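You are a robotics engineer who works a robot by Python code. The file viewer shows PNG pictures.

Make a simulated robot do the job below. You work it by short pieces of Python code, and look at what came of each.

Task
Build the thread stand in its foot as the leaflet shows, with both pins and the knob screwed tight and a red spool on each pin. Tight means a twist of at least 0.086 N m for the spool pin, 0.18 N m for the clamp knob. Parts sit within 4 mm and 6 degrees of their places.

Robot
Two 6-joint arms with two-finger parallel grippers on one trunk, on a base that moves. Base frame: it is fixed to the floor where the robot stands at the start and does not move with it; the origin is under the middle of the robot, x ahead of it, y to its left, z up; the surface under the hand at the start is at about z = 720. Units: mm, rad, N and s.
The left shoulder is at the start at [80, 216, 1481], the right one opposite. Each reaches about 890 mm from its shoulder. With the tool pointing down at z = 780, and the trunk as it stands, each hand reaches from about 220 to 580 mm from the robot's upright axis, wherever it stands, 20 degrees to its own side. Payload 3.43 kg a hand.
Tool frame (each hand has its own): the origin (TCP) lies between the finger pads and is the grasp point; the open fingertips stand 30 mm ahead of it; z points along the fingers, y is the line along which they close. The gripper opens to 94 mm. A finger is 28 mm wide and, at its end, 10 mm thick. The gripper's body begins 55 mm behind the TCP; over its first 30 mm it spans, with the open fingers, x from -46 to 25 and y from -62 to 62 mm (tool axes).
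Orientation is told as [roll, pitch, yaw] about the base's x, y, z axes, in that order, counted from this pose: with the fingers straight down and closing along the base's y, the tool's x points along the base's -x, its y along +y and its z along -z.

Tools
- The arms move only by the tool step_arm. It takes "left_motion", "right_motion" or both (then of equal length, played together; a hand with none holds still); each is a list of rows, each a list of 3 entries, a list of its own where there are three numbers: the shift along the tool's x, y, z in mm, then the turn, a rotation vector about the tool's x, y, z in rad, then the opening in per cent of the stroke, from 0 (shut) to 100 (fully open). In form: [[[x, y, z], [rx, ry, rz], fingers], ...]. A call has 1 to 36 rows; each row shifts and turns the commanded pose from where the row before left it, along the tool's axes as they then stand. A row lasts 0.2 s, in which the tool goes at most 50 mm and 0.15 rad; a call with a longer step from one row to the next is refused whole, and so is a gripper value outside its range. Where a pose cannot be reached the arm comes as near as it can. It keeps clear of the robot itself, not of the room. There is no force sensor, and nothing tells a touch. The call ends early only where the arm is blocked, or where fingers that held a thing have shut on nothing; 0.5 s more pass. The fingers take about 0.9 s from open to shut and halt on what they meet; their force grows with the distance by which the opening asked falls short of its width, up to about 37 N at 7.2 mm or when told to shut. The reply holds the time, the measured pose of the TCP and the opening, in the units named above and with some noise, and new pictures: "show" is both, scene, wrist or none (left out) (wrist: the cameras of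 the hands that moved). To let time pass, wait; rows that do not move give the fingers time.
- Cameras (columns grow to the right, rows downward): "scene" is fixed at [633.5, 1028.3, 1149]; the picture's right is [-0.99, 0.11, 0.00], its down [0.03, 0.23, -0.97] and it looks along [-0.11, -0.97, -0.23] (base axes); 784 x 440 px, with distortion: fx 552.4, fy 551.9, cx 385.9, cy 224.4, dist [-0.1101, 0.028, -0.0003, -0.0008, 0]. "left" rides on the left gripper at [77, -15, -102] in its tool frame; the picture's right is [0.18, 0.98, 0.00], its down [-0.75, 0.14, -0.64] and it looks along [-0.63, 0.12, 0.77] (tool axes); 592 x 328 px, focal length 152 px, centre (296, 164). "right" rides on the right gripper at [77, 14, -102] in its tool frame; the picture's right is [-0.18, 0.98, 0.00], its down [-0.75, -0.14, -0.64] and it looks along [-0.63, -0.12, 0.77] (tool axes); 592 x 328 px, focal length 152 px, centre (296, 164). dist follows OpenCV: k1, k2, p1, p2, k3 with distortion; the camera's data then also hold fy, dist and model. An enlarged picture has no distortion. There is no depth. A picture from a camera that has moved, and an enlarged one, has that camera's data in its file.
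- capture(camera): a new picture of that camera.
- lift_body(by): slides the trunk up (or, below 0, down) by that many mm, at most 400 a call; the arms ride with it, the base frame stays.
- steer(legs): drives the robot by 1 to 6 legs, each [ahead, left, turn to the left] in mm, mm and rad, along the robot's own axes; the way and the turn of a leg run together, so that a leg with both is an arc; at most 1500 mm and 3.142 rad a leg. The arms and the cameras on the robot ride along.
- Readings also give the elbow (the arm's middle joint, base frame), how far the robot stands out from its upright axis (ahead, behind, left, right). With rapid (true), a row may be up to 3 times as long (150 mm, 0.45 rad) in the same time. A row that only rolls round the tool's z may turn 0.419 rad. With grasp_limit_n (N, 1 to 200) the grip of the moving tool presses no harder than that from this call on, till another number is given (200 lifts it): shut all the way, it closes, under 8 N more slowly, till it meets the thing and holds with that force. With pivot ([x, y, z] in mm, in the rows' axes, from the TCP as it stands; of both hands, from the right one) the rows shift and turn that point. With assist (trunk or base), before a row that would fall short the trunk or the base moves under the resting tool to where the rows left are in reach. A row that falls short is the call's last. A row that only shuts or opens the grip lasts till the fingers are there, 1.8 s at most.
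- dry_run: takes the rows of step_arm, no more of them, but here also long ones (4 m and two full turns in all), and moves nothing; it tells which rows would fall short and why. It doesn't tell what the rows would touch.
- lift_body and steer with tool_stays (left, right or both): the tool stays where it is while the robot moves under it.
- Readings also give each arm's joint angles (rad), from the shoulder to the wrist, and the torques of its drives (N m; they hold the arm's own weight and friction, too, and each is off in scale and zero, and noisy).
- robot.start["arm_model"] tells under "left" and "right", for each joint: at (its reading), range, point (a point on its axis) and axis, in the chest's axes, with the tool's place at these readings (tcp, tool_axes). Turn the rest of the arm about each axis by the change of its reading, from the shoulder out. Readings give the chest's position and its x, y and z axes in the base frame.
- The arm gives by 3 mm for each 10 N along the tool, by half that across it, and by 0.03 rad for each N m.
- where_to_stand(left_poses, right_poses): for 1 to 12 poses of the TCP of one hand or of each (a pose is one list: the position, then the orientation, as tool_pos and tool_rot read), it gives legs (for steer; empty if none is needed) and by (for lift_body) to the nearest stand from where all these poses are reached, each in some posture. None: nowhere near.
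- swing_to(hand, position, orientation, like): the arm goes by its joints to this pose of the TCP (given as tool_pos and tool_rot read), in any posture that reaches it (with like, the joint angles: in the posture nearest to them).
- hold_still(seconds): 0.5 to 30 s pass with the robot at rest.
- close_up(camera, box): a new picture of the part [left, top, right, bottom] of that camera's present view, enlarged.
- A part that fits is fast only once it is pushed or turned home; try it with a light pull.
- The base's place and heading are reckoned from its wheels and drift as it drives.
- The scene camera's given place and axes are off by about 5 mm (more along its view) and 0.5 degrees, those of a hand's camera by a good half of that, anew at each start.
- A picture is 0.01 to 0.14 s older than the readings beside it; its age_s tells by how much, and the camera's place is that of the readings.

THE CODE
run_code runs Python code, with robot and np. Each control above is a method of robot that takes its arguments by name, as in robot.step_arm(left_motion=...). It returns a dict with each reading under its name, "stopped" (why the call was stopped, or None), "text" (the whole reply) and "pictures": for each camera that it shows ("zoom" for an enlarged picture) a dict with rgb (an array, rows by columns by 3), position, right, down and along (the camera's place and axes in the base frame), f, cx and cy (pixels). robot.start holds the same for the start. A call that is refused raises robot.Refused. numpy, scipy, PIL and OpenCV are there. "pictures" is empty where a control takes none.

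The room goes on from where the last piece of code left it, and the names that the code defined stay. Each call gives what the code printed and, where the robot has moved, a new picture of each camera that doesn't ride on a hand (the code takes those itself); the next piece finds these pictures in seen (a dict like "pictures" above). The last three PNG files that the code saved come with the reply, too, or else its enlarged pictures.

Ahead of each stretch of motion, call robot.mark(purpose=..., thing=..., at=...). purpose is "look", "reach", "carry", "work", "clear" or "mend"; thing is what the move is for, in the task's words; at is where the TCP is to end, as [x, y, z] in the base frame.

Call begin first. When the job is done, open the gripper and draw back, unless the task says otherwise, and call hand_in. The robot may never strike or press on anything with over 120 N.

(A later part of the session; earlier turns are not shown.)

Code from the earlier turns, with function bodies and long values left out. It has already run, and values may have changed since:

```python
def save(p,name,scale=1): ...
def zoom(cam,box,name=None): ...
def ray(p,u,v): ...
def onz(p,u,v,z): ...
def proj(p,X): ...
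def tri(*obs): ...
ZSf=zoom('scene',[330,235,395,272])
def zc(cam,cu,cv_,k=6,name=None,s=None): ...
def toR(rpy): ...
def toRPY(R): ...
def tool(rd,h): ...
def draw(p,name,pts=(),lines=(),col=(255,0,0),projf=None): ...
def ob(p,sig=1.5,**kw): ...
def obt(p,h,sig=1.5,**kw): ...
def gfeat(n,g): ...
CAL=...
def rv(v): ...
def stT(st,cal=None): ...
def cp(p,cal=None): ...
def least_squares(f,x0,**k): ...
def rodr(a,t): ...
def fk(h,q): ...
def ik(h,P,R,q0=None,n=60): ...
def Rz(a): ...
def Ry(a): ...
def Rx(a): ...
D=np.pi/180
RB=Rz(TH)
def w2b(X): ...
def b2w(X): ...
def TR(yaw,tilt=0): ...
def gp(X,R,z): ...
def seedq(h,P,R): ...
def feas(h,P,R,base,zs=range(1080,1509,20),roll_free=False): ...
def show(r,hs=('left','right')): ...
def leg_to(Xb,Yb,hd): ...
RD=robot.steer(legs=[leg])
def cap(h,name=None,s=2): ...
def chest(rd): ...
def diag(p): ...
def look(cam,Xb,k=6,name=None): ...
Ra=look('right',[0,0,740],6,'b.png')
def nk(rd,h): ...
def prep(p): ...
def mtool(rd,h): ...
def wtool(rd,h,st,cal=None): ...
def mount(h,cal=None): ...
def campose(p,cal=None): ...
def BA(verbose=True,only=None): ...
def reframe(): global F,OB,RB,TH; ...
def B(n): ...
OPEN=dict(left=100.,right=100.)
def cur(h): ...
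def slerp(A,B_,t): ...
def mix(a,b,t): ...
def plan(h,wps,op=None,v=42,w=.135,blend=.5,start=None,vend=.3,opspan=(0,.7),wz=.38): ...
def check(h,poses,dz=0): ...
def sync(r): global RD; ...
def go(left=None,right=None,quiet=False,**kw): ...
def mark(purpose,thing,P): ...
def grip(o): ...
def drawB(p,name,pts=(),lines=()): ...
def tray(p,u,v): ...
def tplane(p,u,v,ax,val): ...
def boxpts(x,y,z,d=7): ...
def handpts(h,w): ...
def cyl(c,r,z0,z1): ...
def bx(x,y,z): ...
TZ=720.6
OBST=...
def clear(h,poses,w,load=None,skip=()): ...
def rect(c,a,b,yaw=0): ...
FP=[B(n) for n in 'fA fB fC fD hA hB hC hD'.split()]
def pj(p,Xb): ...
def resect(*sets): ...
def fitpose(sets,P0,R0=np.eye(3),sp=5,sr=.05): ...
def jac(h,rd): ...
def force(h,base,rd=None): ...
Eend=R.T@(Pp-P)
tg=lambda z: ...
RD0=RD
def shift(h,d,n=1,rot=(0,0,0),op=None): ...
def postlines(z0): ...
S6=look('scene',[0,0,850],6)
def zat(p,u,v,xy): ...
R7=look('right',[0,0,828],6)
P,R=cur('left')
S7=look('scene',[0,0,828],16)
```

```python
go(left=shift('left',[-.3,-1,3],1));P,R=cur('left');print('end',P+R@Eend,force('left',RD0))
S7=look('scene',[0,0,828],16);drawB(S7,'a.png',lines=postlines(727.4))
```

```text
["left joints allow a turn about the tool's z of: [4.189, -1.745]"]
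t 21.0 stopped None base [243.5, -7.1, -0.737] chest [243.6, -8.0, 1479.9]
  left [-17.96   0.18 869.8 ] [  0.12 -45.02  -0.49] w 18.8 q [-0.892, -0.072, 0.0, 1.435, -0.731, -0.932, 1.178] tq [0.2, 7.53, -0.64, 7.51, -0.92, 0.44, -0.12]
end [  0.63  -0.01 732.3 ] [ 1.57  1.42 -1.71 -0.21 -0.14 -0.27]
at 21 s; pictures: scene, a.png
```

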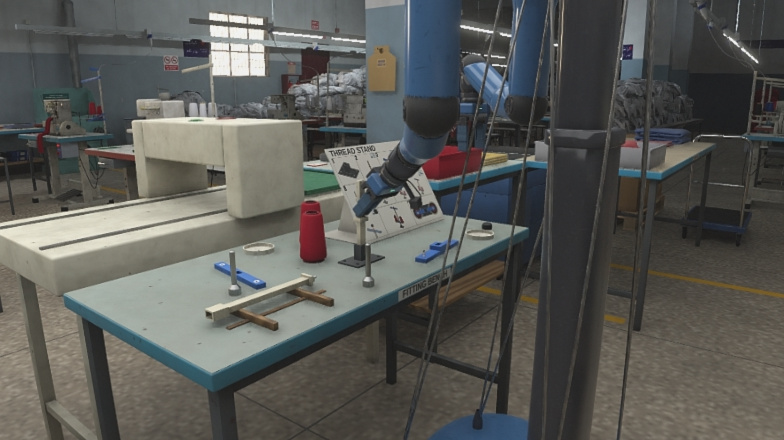

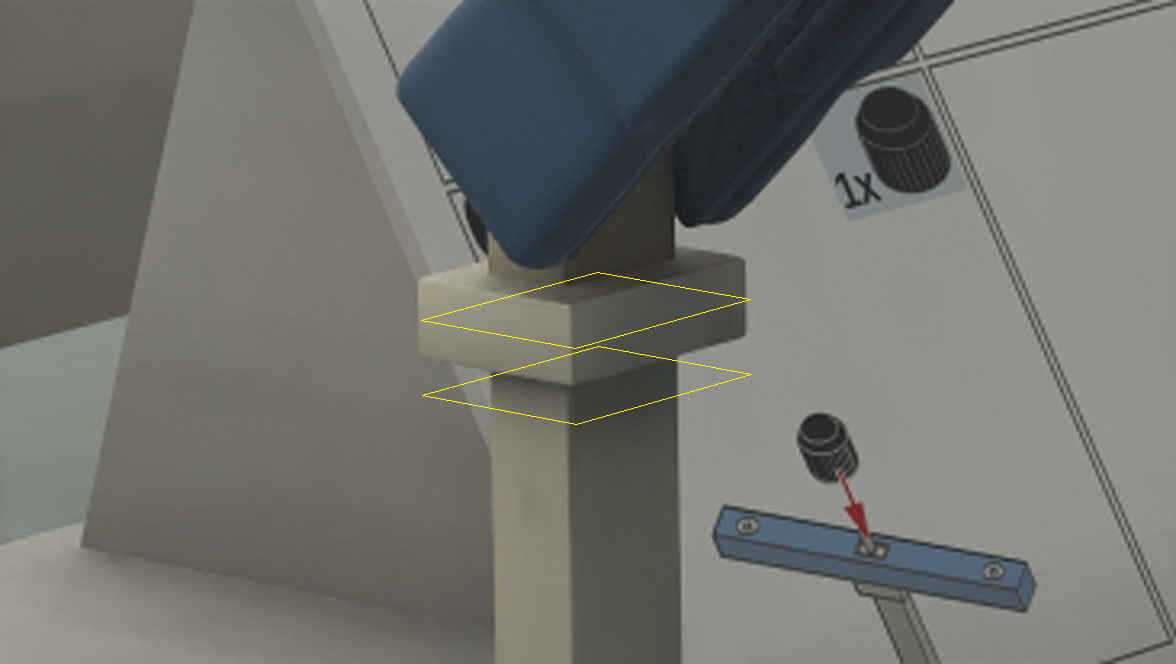

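```python
go(left=shift('left',[0,0.3,-18],4));P,R=cur('left');print('end',P+R@Eend,force('left',RD0))
S7=look('scene',[0,0,828],16);drawB(S7,'a.png',lines=postlines(727.4))
```

```text
["left joints allow a turn about the tool's z of: [4.189, -1.745]"]
t 22.2 stopped None base [243.5, -7.0, -0.737] chest [241.8, -5.1, 1482.2]
  left [-20.48  -0.71 864.76] [  0.66 -46.17  -0.98] w 18.8 q [-0.904, -0.059, 0.0, 1.389, -0.777, -0.915, 1.229] tq [-1.72, -0.95, -0.39, -2.52, 2.83, -0.16, 0.18]
end [  0.9   -0.08 727.67] [  1.3   -5.03 -29.52  -0.16   0.11   0.21]
at 22 s; pictures: scene, a.png
```

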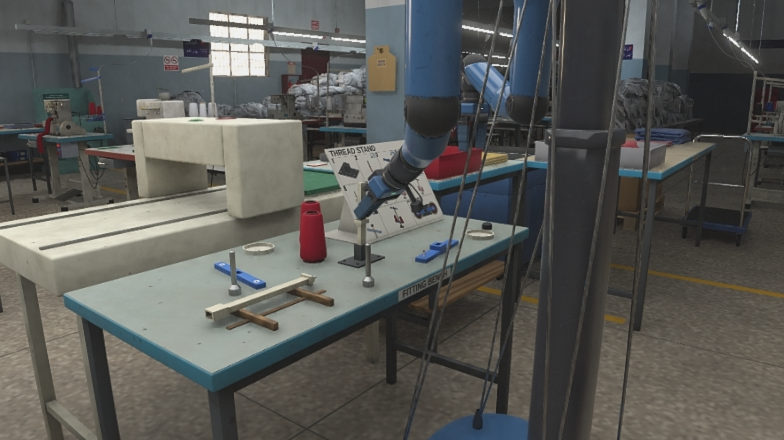

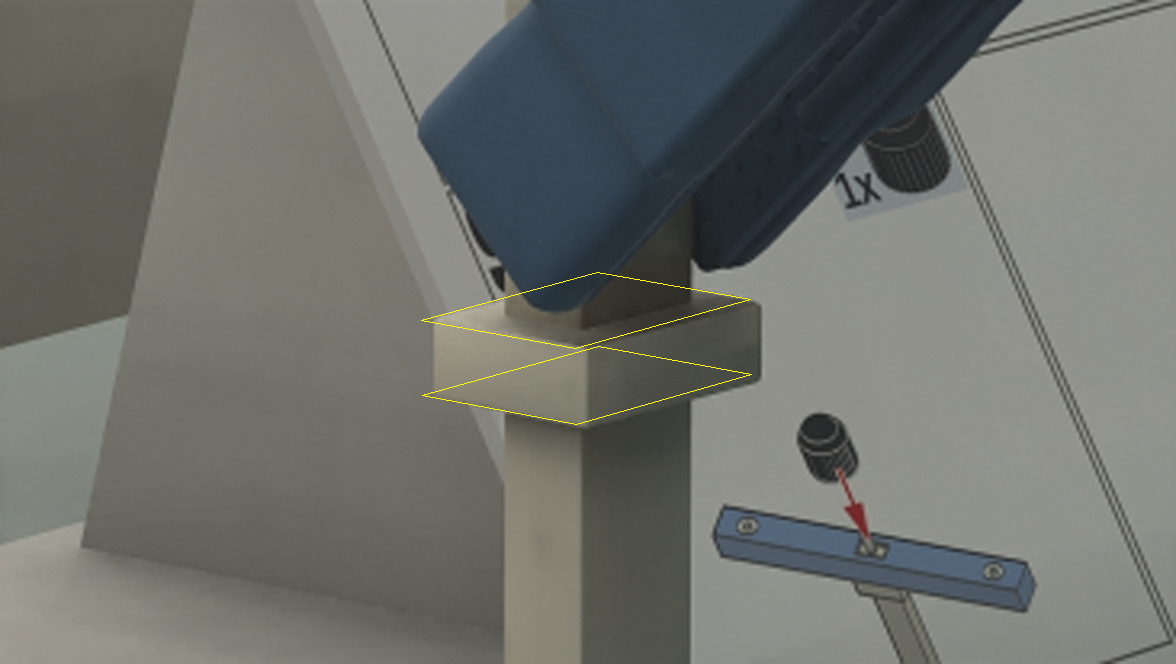

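```python
go(left=shift('left',[-.3,-.5,17],4));P,R=cur('left');print('end',P+R@Eend,force('left',RD0))
S7=look('scene',[0,0,828],16);drawB(S7,'a.png',lines=postlines(727.4))
S8=look('scene',[0,0,920],16);drawB(S8,'b.png',lines=postlines(727.4))
```

```text
["left joints allow a turn about the tool's z of: [4.189, -1.745]"]
t 23.5 stopped None base [243.5, -7.2, -0.737] chest [244.2, -8.4, 1480.0]
  left [-17.4    0.13 868.67] [  0.13 -45.05  -0.62] w 18.8 q [-0.89, -0.068, 0.0, 1.426, -0.733, -0.929, 1.182] tq [-0.26, 7.74, -0.71, 6.94, -0.94, 0.33, -0.15]
end [  1.26  -0.09 731.17] [ 1.71 -0.13 -3.05  0.07 -0.22 -0.04]
at 23 s; pictures: scene, a.png, b.png
```

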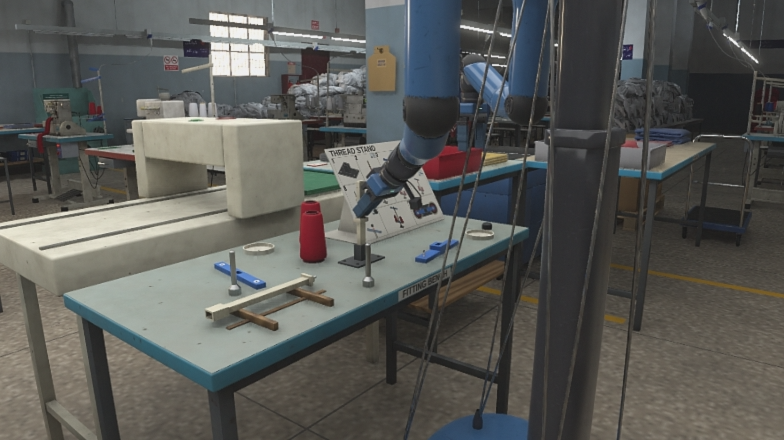

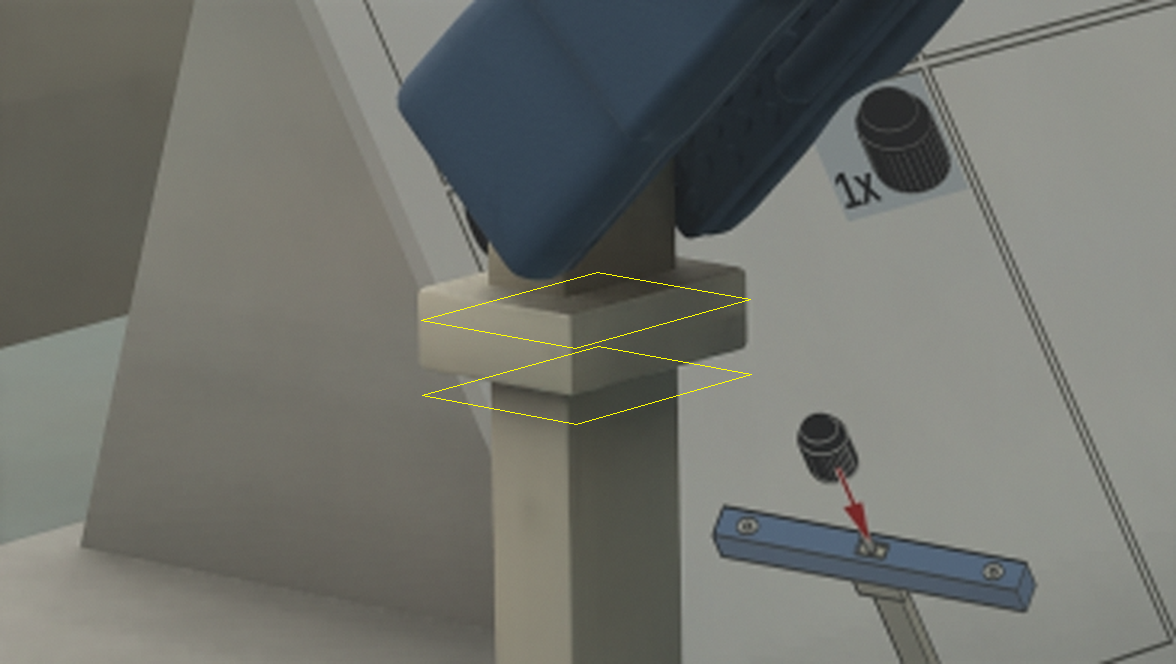

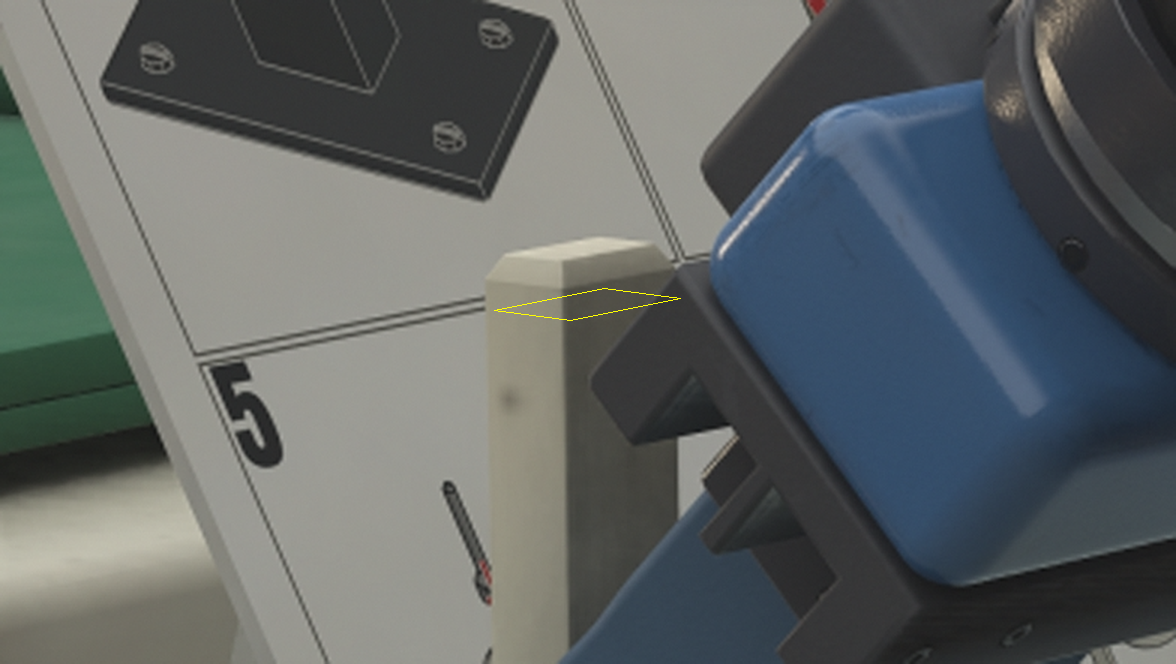

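```python
go(left=shift('left',[-.6,0,-5],2),quiet=True)
OBST['post']=bx((-6,6),(-10,10),(TZ,926.5));OBST['collar']=bx((-12,12),(-16,16),(821,831))
P,R=cur('left');OPEN['left']=45.
Rw=TR(-50,25);Pw=np.array([90,220,930.])
rl,pl=plan('left',[(P+[-60,0,40],R),([-40,150,930],TR(-25,35)),(Pw,Rw)],op=100,opspan=(.3,.9),blend=[(.4,.5),(.5,.5)])
check('left',pl);clear('left',pl,60)
ac=np.mean([B(n) for n in 'ah1 ah2 ah3 ah4 hb1 hb2 hb3 hb4'.split()],0);d=B('st2')-B('st1');ay=np.arctan2(d[1],d[0])/D;print(ac,ay)
Ra_=TR(ay);Pa=np.array([ac[0],ac[1],764.3])
rr,pr=plan('right',[(Pa+[0,0,110],slerp(cur('right')[1],Ra_,.9)),(Pa+[0,0,35],Ra_)],op=56)
check('right',pr);clear('right',pr,60)
mark('clear','lower post',Pw)
go(left=grip(45),quiet=True)
mark('reach','spool arm',Pa)
go(left=rl,right=rr)
R6=look('right',ac,1.6);drawB(R6,'a.png',[B(n) for n in 'ah1 ah2 ah3 ah4 hb1 hb2 hb3 hb4 st1 st2 a1 a2 a3 a4'.split()])
L6=look('left',[0,0,850],2.2);drawB(L6,'b.png',FP+[B('spA'),B('spB')],postlines(727.3))
S8=look('scene',[0,0,875],8);drawB(S8,'c.png',lines=postlines(727.3))
```

```text
["left joints allow a turn about the tool's z of: [4.189, -1.745]"]
left 11 rows; margins [0.88 0.78 0.64 2.12 0.59 1.79] err 0.1 q end [ 0.09  0.13  1.53  0.36 -1.42 -1.  ]
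clearance {'spA': (65.7, 0), 'post': (19.8, 0), 'collar': (15.2, 0)}
[-115.79 -183.36  744.34] 97.46523706255729
right 15 rows; margins [1.2  0.84 0.5  2.86 0.   1.33] err 0.1 q end [-0.   -0.26  1.58 -0.   -1.31 -1.67]
clearance {'table': (48.7, 14)}
["left joints allow a turn about the tool's z of: [4.189, -1.745]"]
["left joints allow a turn about the tool's z of: [1.92, -4.014]", "right joints allow a turn about the tool's z of: [4.538, -1.222]"]
t 28.4 stopped None base [243.5, -7.1, -0.737] chest [244.4, -8.5, 1480.1]
  left [ 88.31 219.51 929.23] [ -0.24 -24.93 -49.71] w 93.8 q [0.087, 0.127, 0.0, 1.524, 0.363, -1.412, -0.995] tq [-0.23, 10.36, -0.4, 7.38, 0.28, 0.28, -0.14]
  right [-115.1  -183.01  797.62] [-0.01  0.03 97.35] w 54.1 q [-0.005, -0.257, 0.0, 1.564, -0.002, -1.307, -1.67] tq [-0.05, 2.47, 0.13, 9.44, 0.01, 0.07, -0.04]
at 28 s; pictures: scene, a.png, b.png, c.png
```

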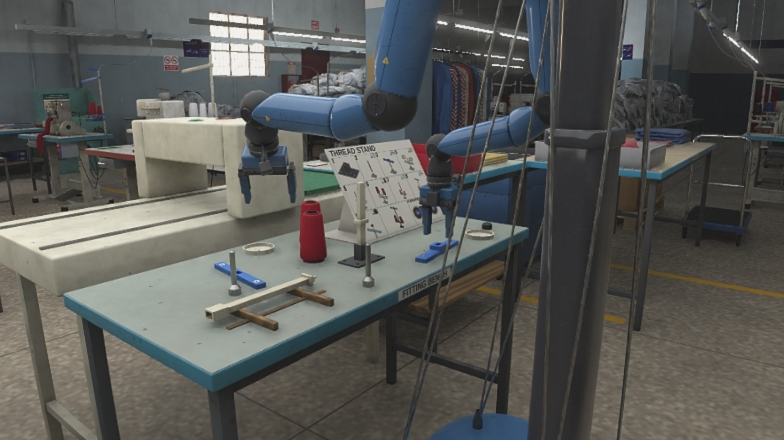

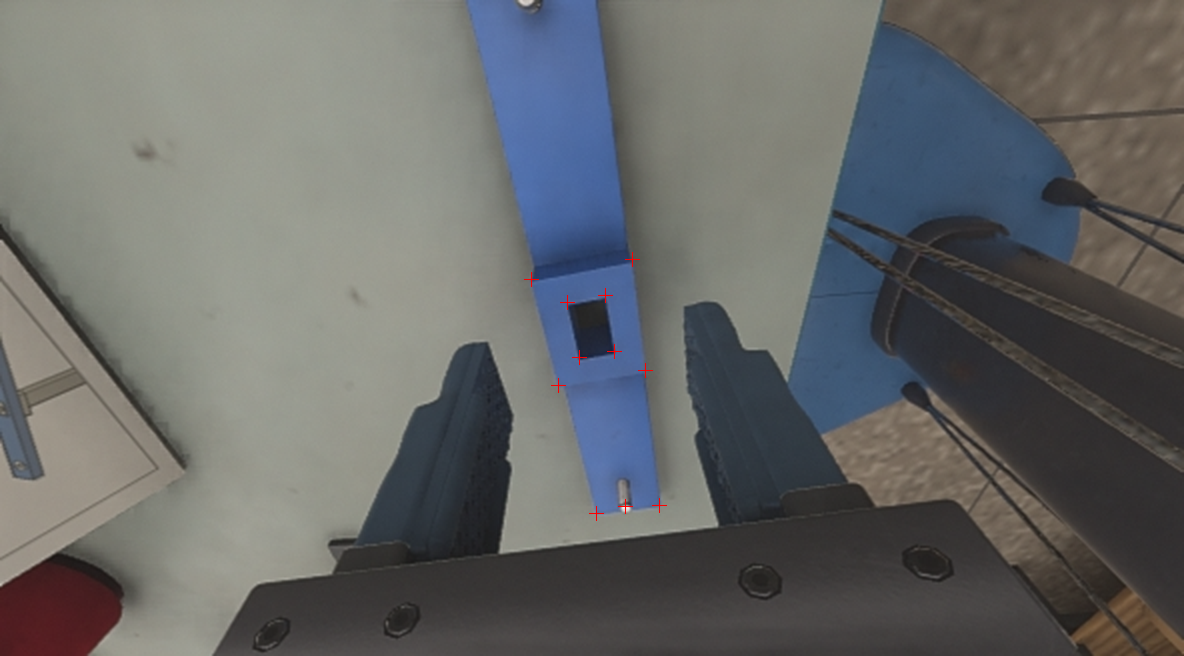

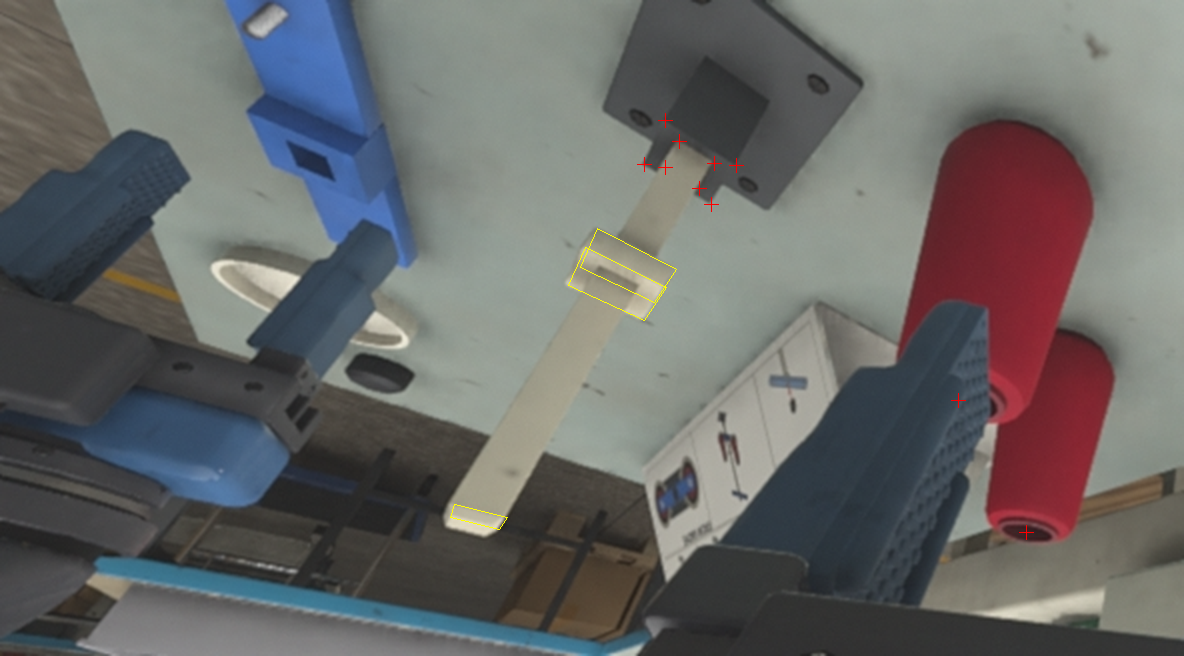

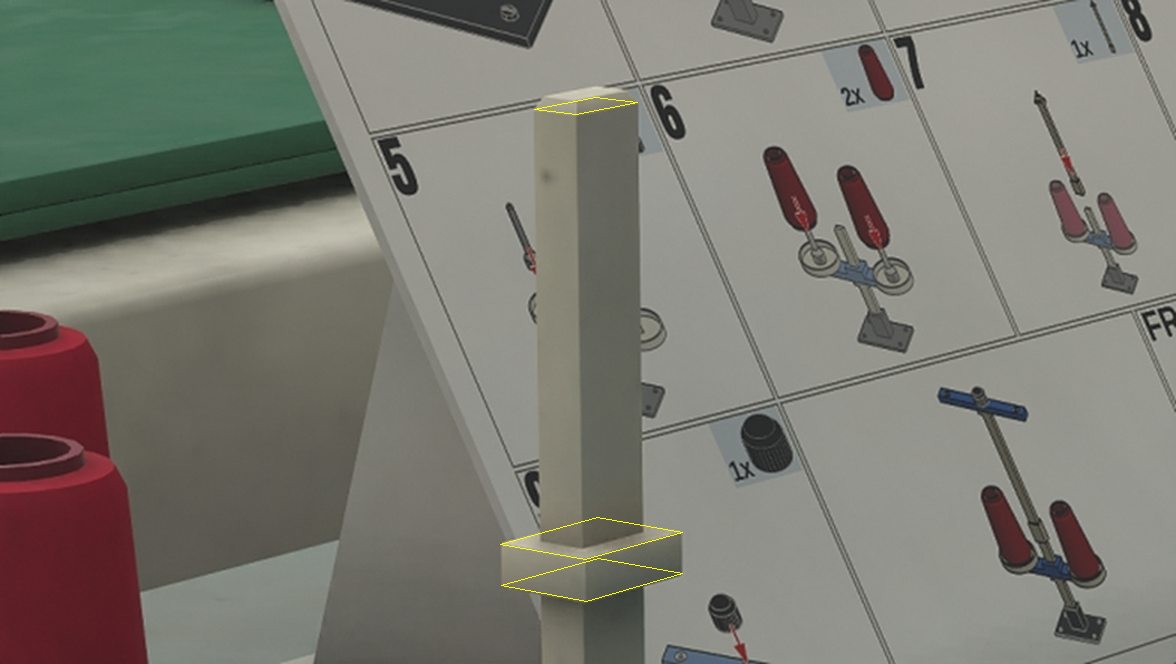

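```python
ob(R6,hb1=(632,262),hb2=(532,282),hb3=(647,372),hb4=(560,387),ah1=(605,298),ah2=(567,305),ah3=(615,354),ah4=(580,360),a3=(661,507),a4=(598,514),st2=(626,508),st1=(526,1))
ob(L6,2,sB=(704,-4)) if False else None
ob(L6,2,sA=(639,119),sC=(818,86),sD=(748,186))
BA(False);print(CAL['right'],CAL['st1'],CAL['T']);reframe();print(cur('right')[0])
ac=np.mean([B(n) for n in 'ah1 ah2 ah3 ah4 hb1 hb2 hb3 hb4'.split()],0);Pa=np.array([ac[0],ac[1],ac[2]+19.7])
rr,pr=plan('right',[(Pa,Ra_)],v=20)
go(right=rr+grip(0));print(Pa)
R7=look('right',ac,3);drawB(R7,'a.png',[B(n) for n in 'ah1 ah2 ah3 ah4 hb1 hb2 hb3 hb4 st1 st2 a1 a2 a3 a4'.split()])
S7=look('scene',ac,8);drawB(S7,'b.png',[B(n) for n in 'ah1 ah2 ah3 ah4 hb1 hb2 hb3 hb4 st1 st2 a1 a2 a3 a4'.split()])
```

```text
rms 0.6240923246236632 [('right', 'st1', 2.1), ('left', 'us3', 2.0), ('scene', 'lb1', 1.9), ('scene', 'T2', 1.7), ('left', 'us4', 1.6), ('left', 'lb1', 1.6)]
[-3.48 -0.84  6.17  3.83 -1.7   4.38] [-4.69 -2.87  0.02 -0.01  0.01 -7.33] [720.25]
foot [ 540.63 -333.57  765.93] -44.40111943557912
[-114.98 -184.42  798.27]
["right joints allow a turn about the tool's z of: [4.538, -1.222]"]
t 30.5 stopped None base [243.5, -7.1, -0.737] chest [244.4, -8.4, 1480.1]
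  right [-115.6  -182.75  763.83] [-0.04  0.03 97.77] w 32.0 q [-0.012, -0.216, 0.0, 1.414, -0.002, -1.196, -1.67] tq [-0.19, 2.9, 0.21, 8.38, -0.01, 0.07, -0.05]
[-115.76 -183.47  763.65]
at 31 s; pictures: scene, a.png, b.png
```

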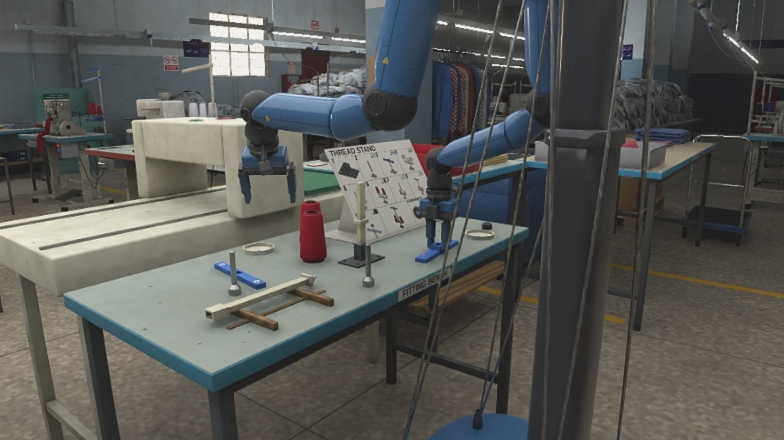

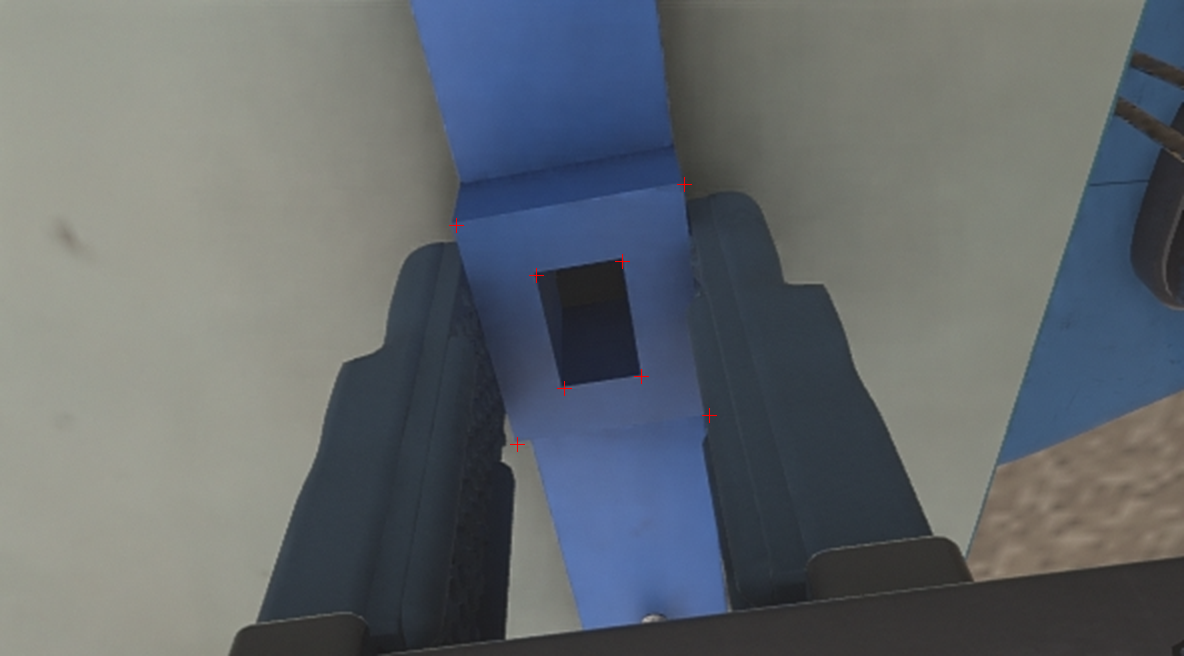

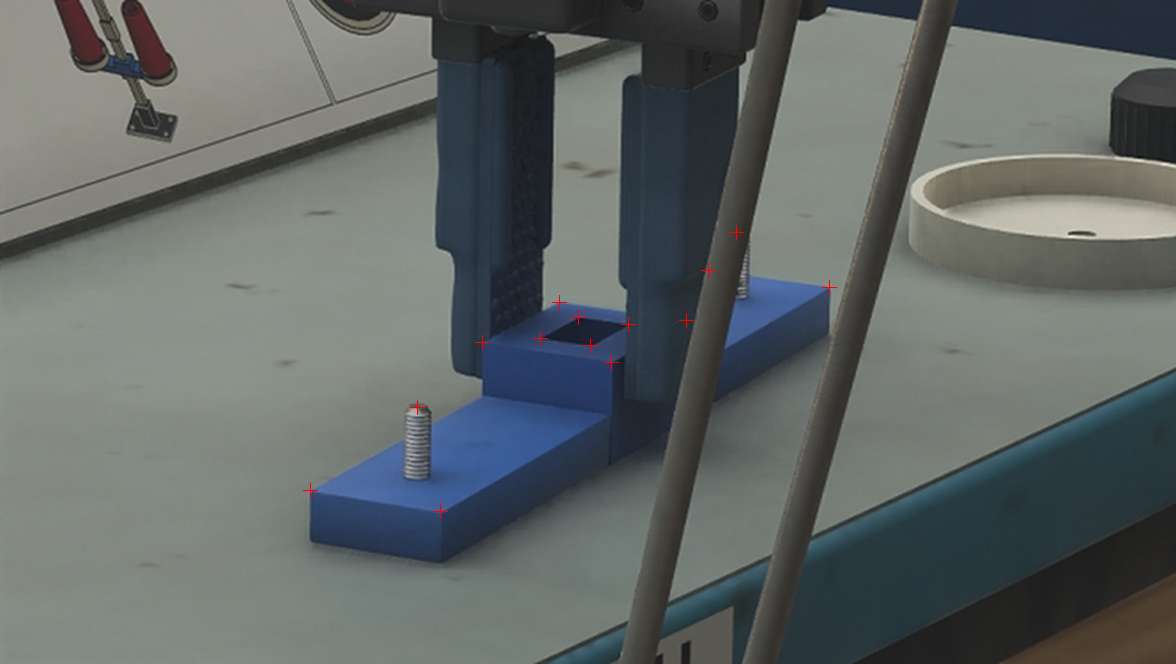

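```python
TZ=float(CAL['T'][0])
P,R=cur('right');Ea=R.T@(np.array([P[0],ac[1],TZ])-P);print(Ea)
load=boxpts((-104,104),(-16,16),(32,43.5))
Rt=TR(90);Ph=np.array([0,0,926+7.])-Rt@Ea
rr,pr=plan('right',[(P+[5,10,150],R),([-60,-70,1005],Rt),(Ph+[0,0,22],Rt),(Ph,Rt)],blend=[(.7,.5),(.5,.5),(.5,.7)])
check('right',pr);clear('right',pr,32,load);clear('right',pr[:-2],32,load)
mark('carry','spool arm',[0,0,874])
go(right=rr)
P,R=cur('right');print('hole',P+R@Ea)
def armlines(c,R=np.eye(3)): return [[np.array(c)+R@x for x in rect([0,0,z],a,b)] for z,a,b in((0,31.2,208.6),(11.45,31.2,208.6),(23.75,31.8,40))]
L8=look('left',[0,0,900],2.2);drawB(L8,'a.png',FP,armlines(P+R@Ea))
S8=look('scene',[0,0,935],7);drawB(S8,'b.png',lines=armlines(P+R@Ea)+postlines(727)[2:])
R8=cap('right');drawB(R8,'c.png',FP+[B('spA'),B('spB'),B('pinB'),B('sA'),B('sD')])
```

```text
[ 0.7   0.13 43.59]
right 12 rows; margins [1.4  0.86 0.52 2.86 0.04 1.33] err 0.0 q end [-0.47  0.14  1.71  0.   -1.86 -1.08]
clearance {'table': (5.2, 0), 'post': (6.6, 11)}
clearance {'table': (5.2, 0), 'post': (28.5, 9)}
["right joints allow a turn about the tool's z of: [4.014, -1.92]"]
t 33.4 stopped None base [243.5, -7.1, -0.737] chest [244.2, -8.6, 1480.1]
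  right [ -0.57   0.82 977.2 ] [ 0.08 -0.15 90.02] w 32.0 q [-0.468, 0.145, 0.0, 1.712, 0.002, -1.857, -1.08] tq [0.43, 9.56, 0.05, 10.57, -0.02, 0.09, -0.1]
hole [ -0.76   0.24 933.61]
at 33 s; pictures: scene, a.png, b.png, c.png
```

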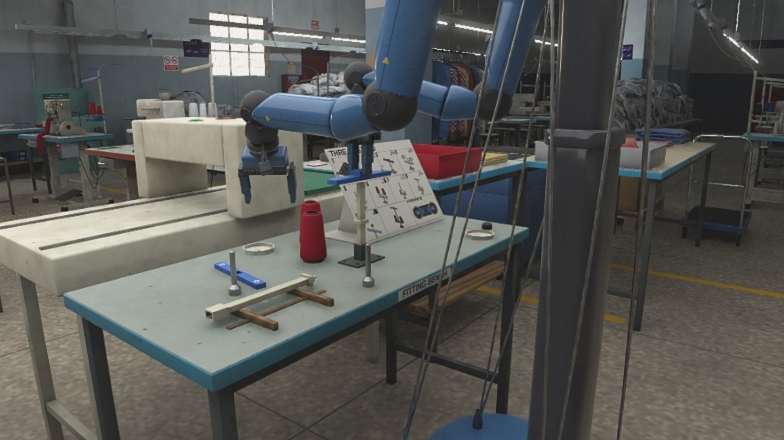

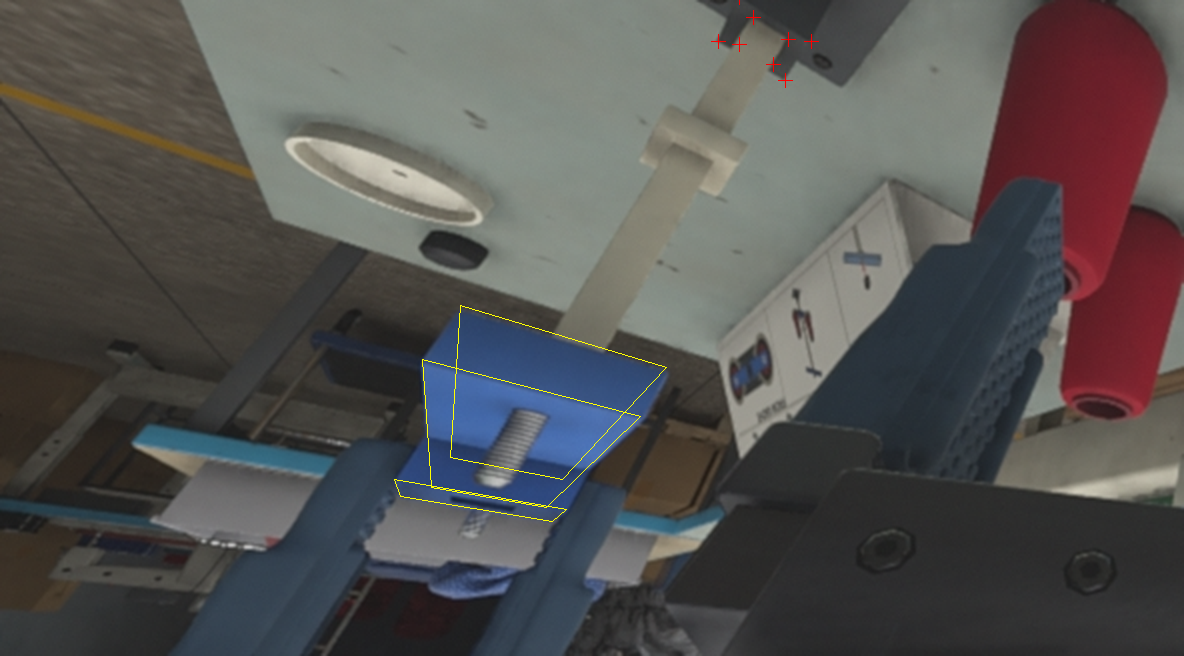

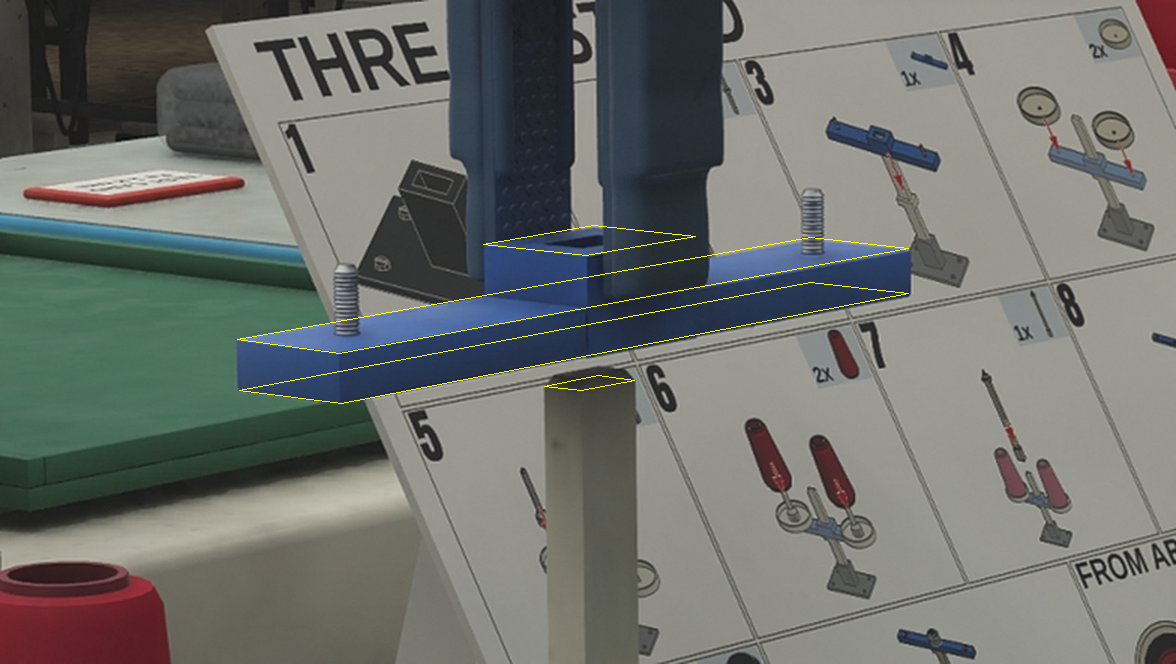

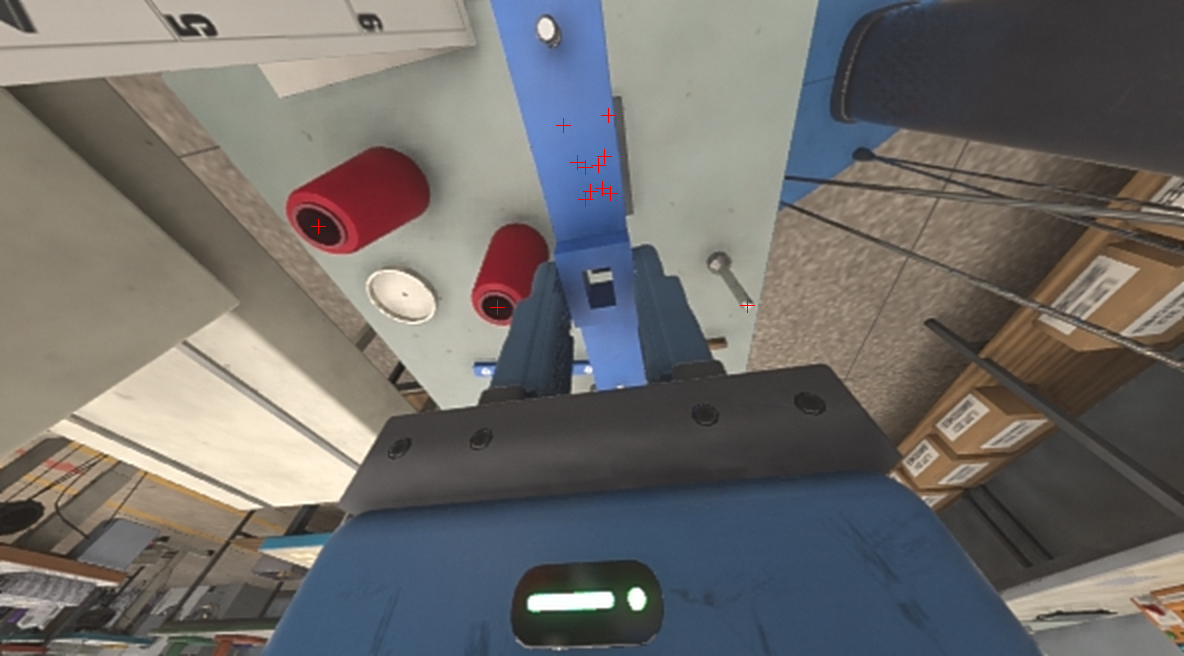

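```python
L9=look('left',[0,0,790],4);drawB(L9,'a.png',FP+[B('sA'),B('sC'),B('sD')],postlines(727))
L10=look('left',[0,0,915],4);drawB(L10,'b.png',[],postlines(727)+[[[sx*5.75,sy*9.75,z] for z in(830,923)] for sx,sy in((-1,1),(1,1))])
drawB(L6,'c.png',FP,postlines(727))
```

```text
at 33 s; pictures: a.png, b.png, c.png
```

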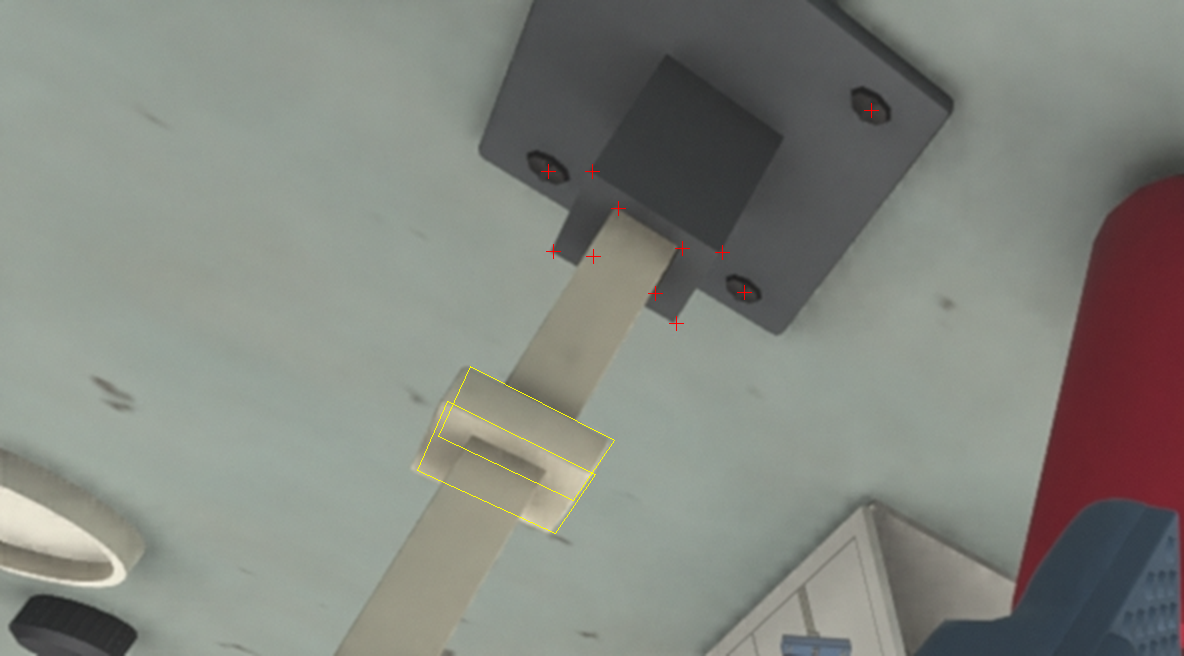

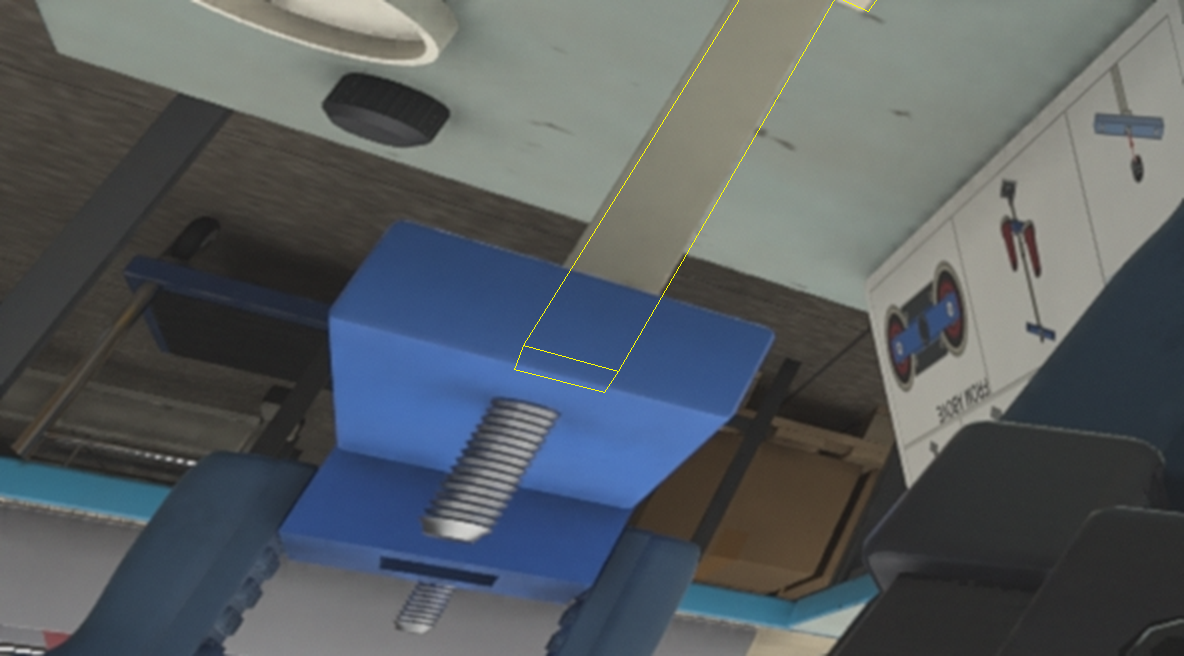

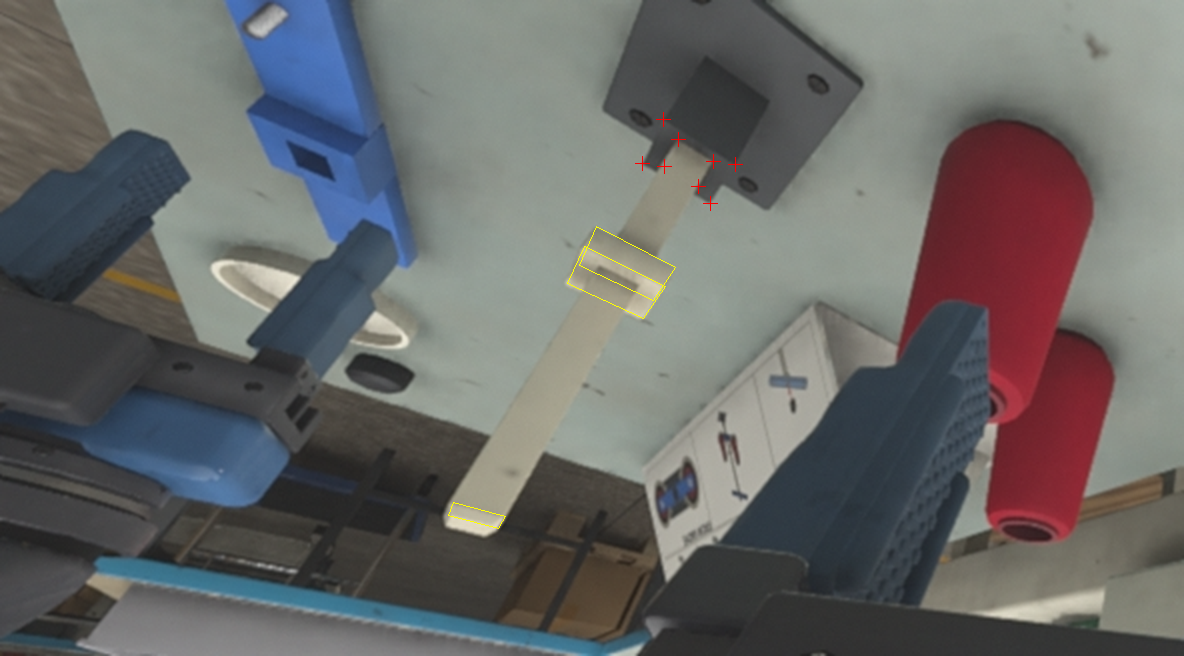

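```python
RD0=RD
go(right=shift('right',[0,.3,-5],1)+shift('right',[0,0,-12],2),quiet=True);P,R=cur('right');f=force('right',RD0);print('hole',P+R@Ea,f)
if f[2]>-9 and (P+R@Ea)[2]<919:
    rr,pr=plan('right',[(np.array([-.2,.2,828.5])-Rt@Ea,Rt)],v=20,vend=.2)
    go(right=rr);P,R=cur('right');f=force('right',RD0);print('hole',P+R@Ea,f)
S8=look('scene',[0,0,870],6);drawB(S8,'a.png',lines=armlines([0,0,830.4]))
L9=look('left',[0,0,870],2.2,'b.png')
```

```text
["right joints allow a turn about the tool's z of: [4.014, -1.92]"]
hole [ -0.2   -1.66 916.99] [-0.75  0.32  0.65 -0.09 -0.05 -0.06]
["right joints allow a turn about the tool's z of: [4.014, -1.92]"]
t 36.1 stopped None base [243.5, -7.1, -0.737] chest [243.2, -7.8, 1481.5]
  right [  0.71   3.1  874.7 ] [ 0.19  0.19 89.54] w 32.0 q [-0.473, 0.15, 0.0, 1.382, -0.002, -1.538, -1.066] tq [0.04, 8.64, -0.07, 7.46, 0.15, 0.38, -0.12]
hole [  0.44   2.25 831.12] [ 4.47  3.44 -9.82 -0.4   0.7   0.02]
at 36 s; pictures: scene, a.png, b.png
```

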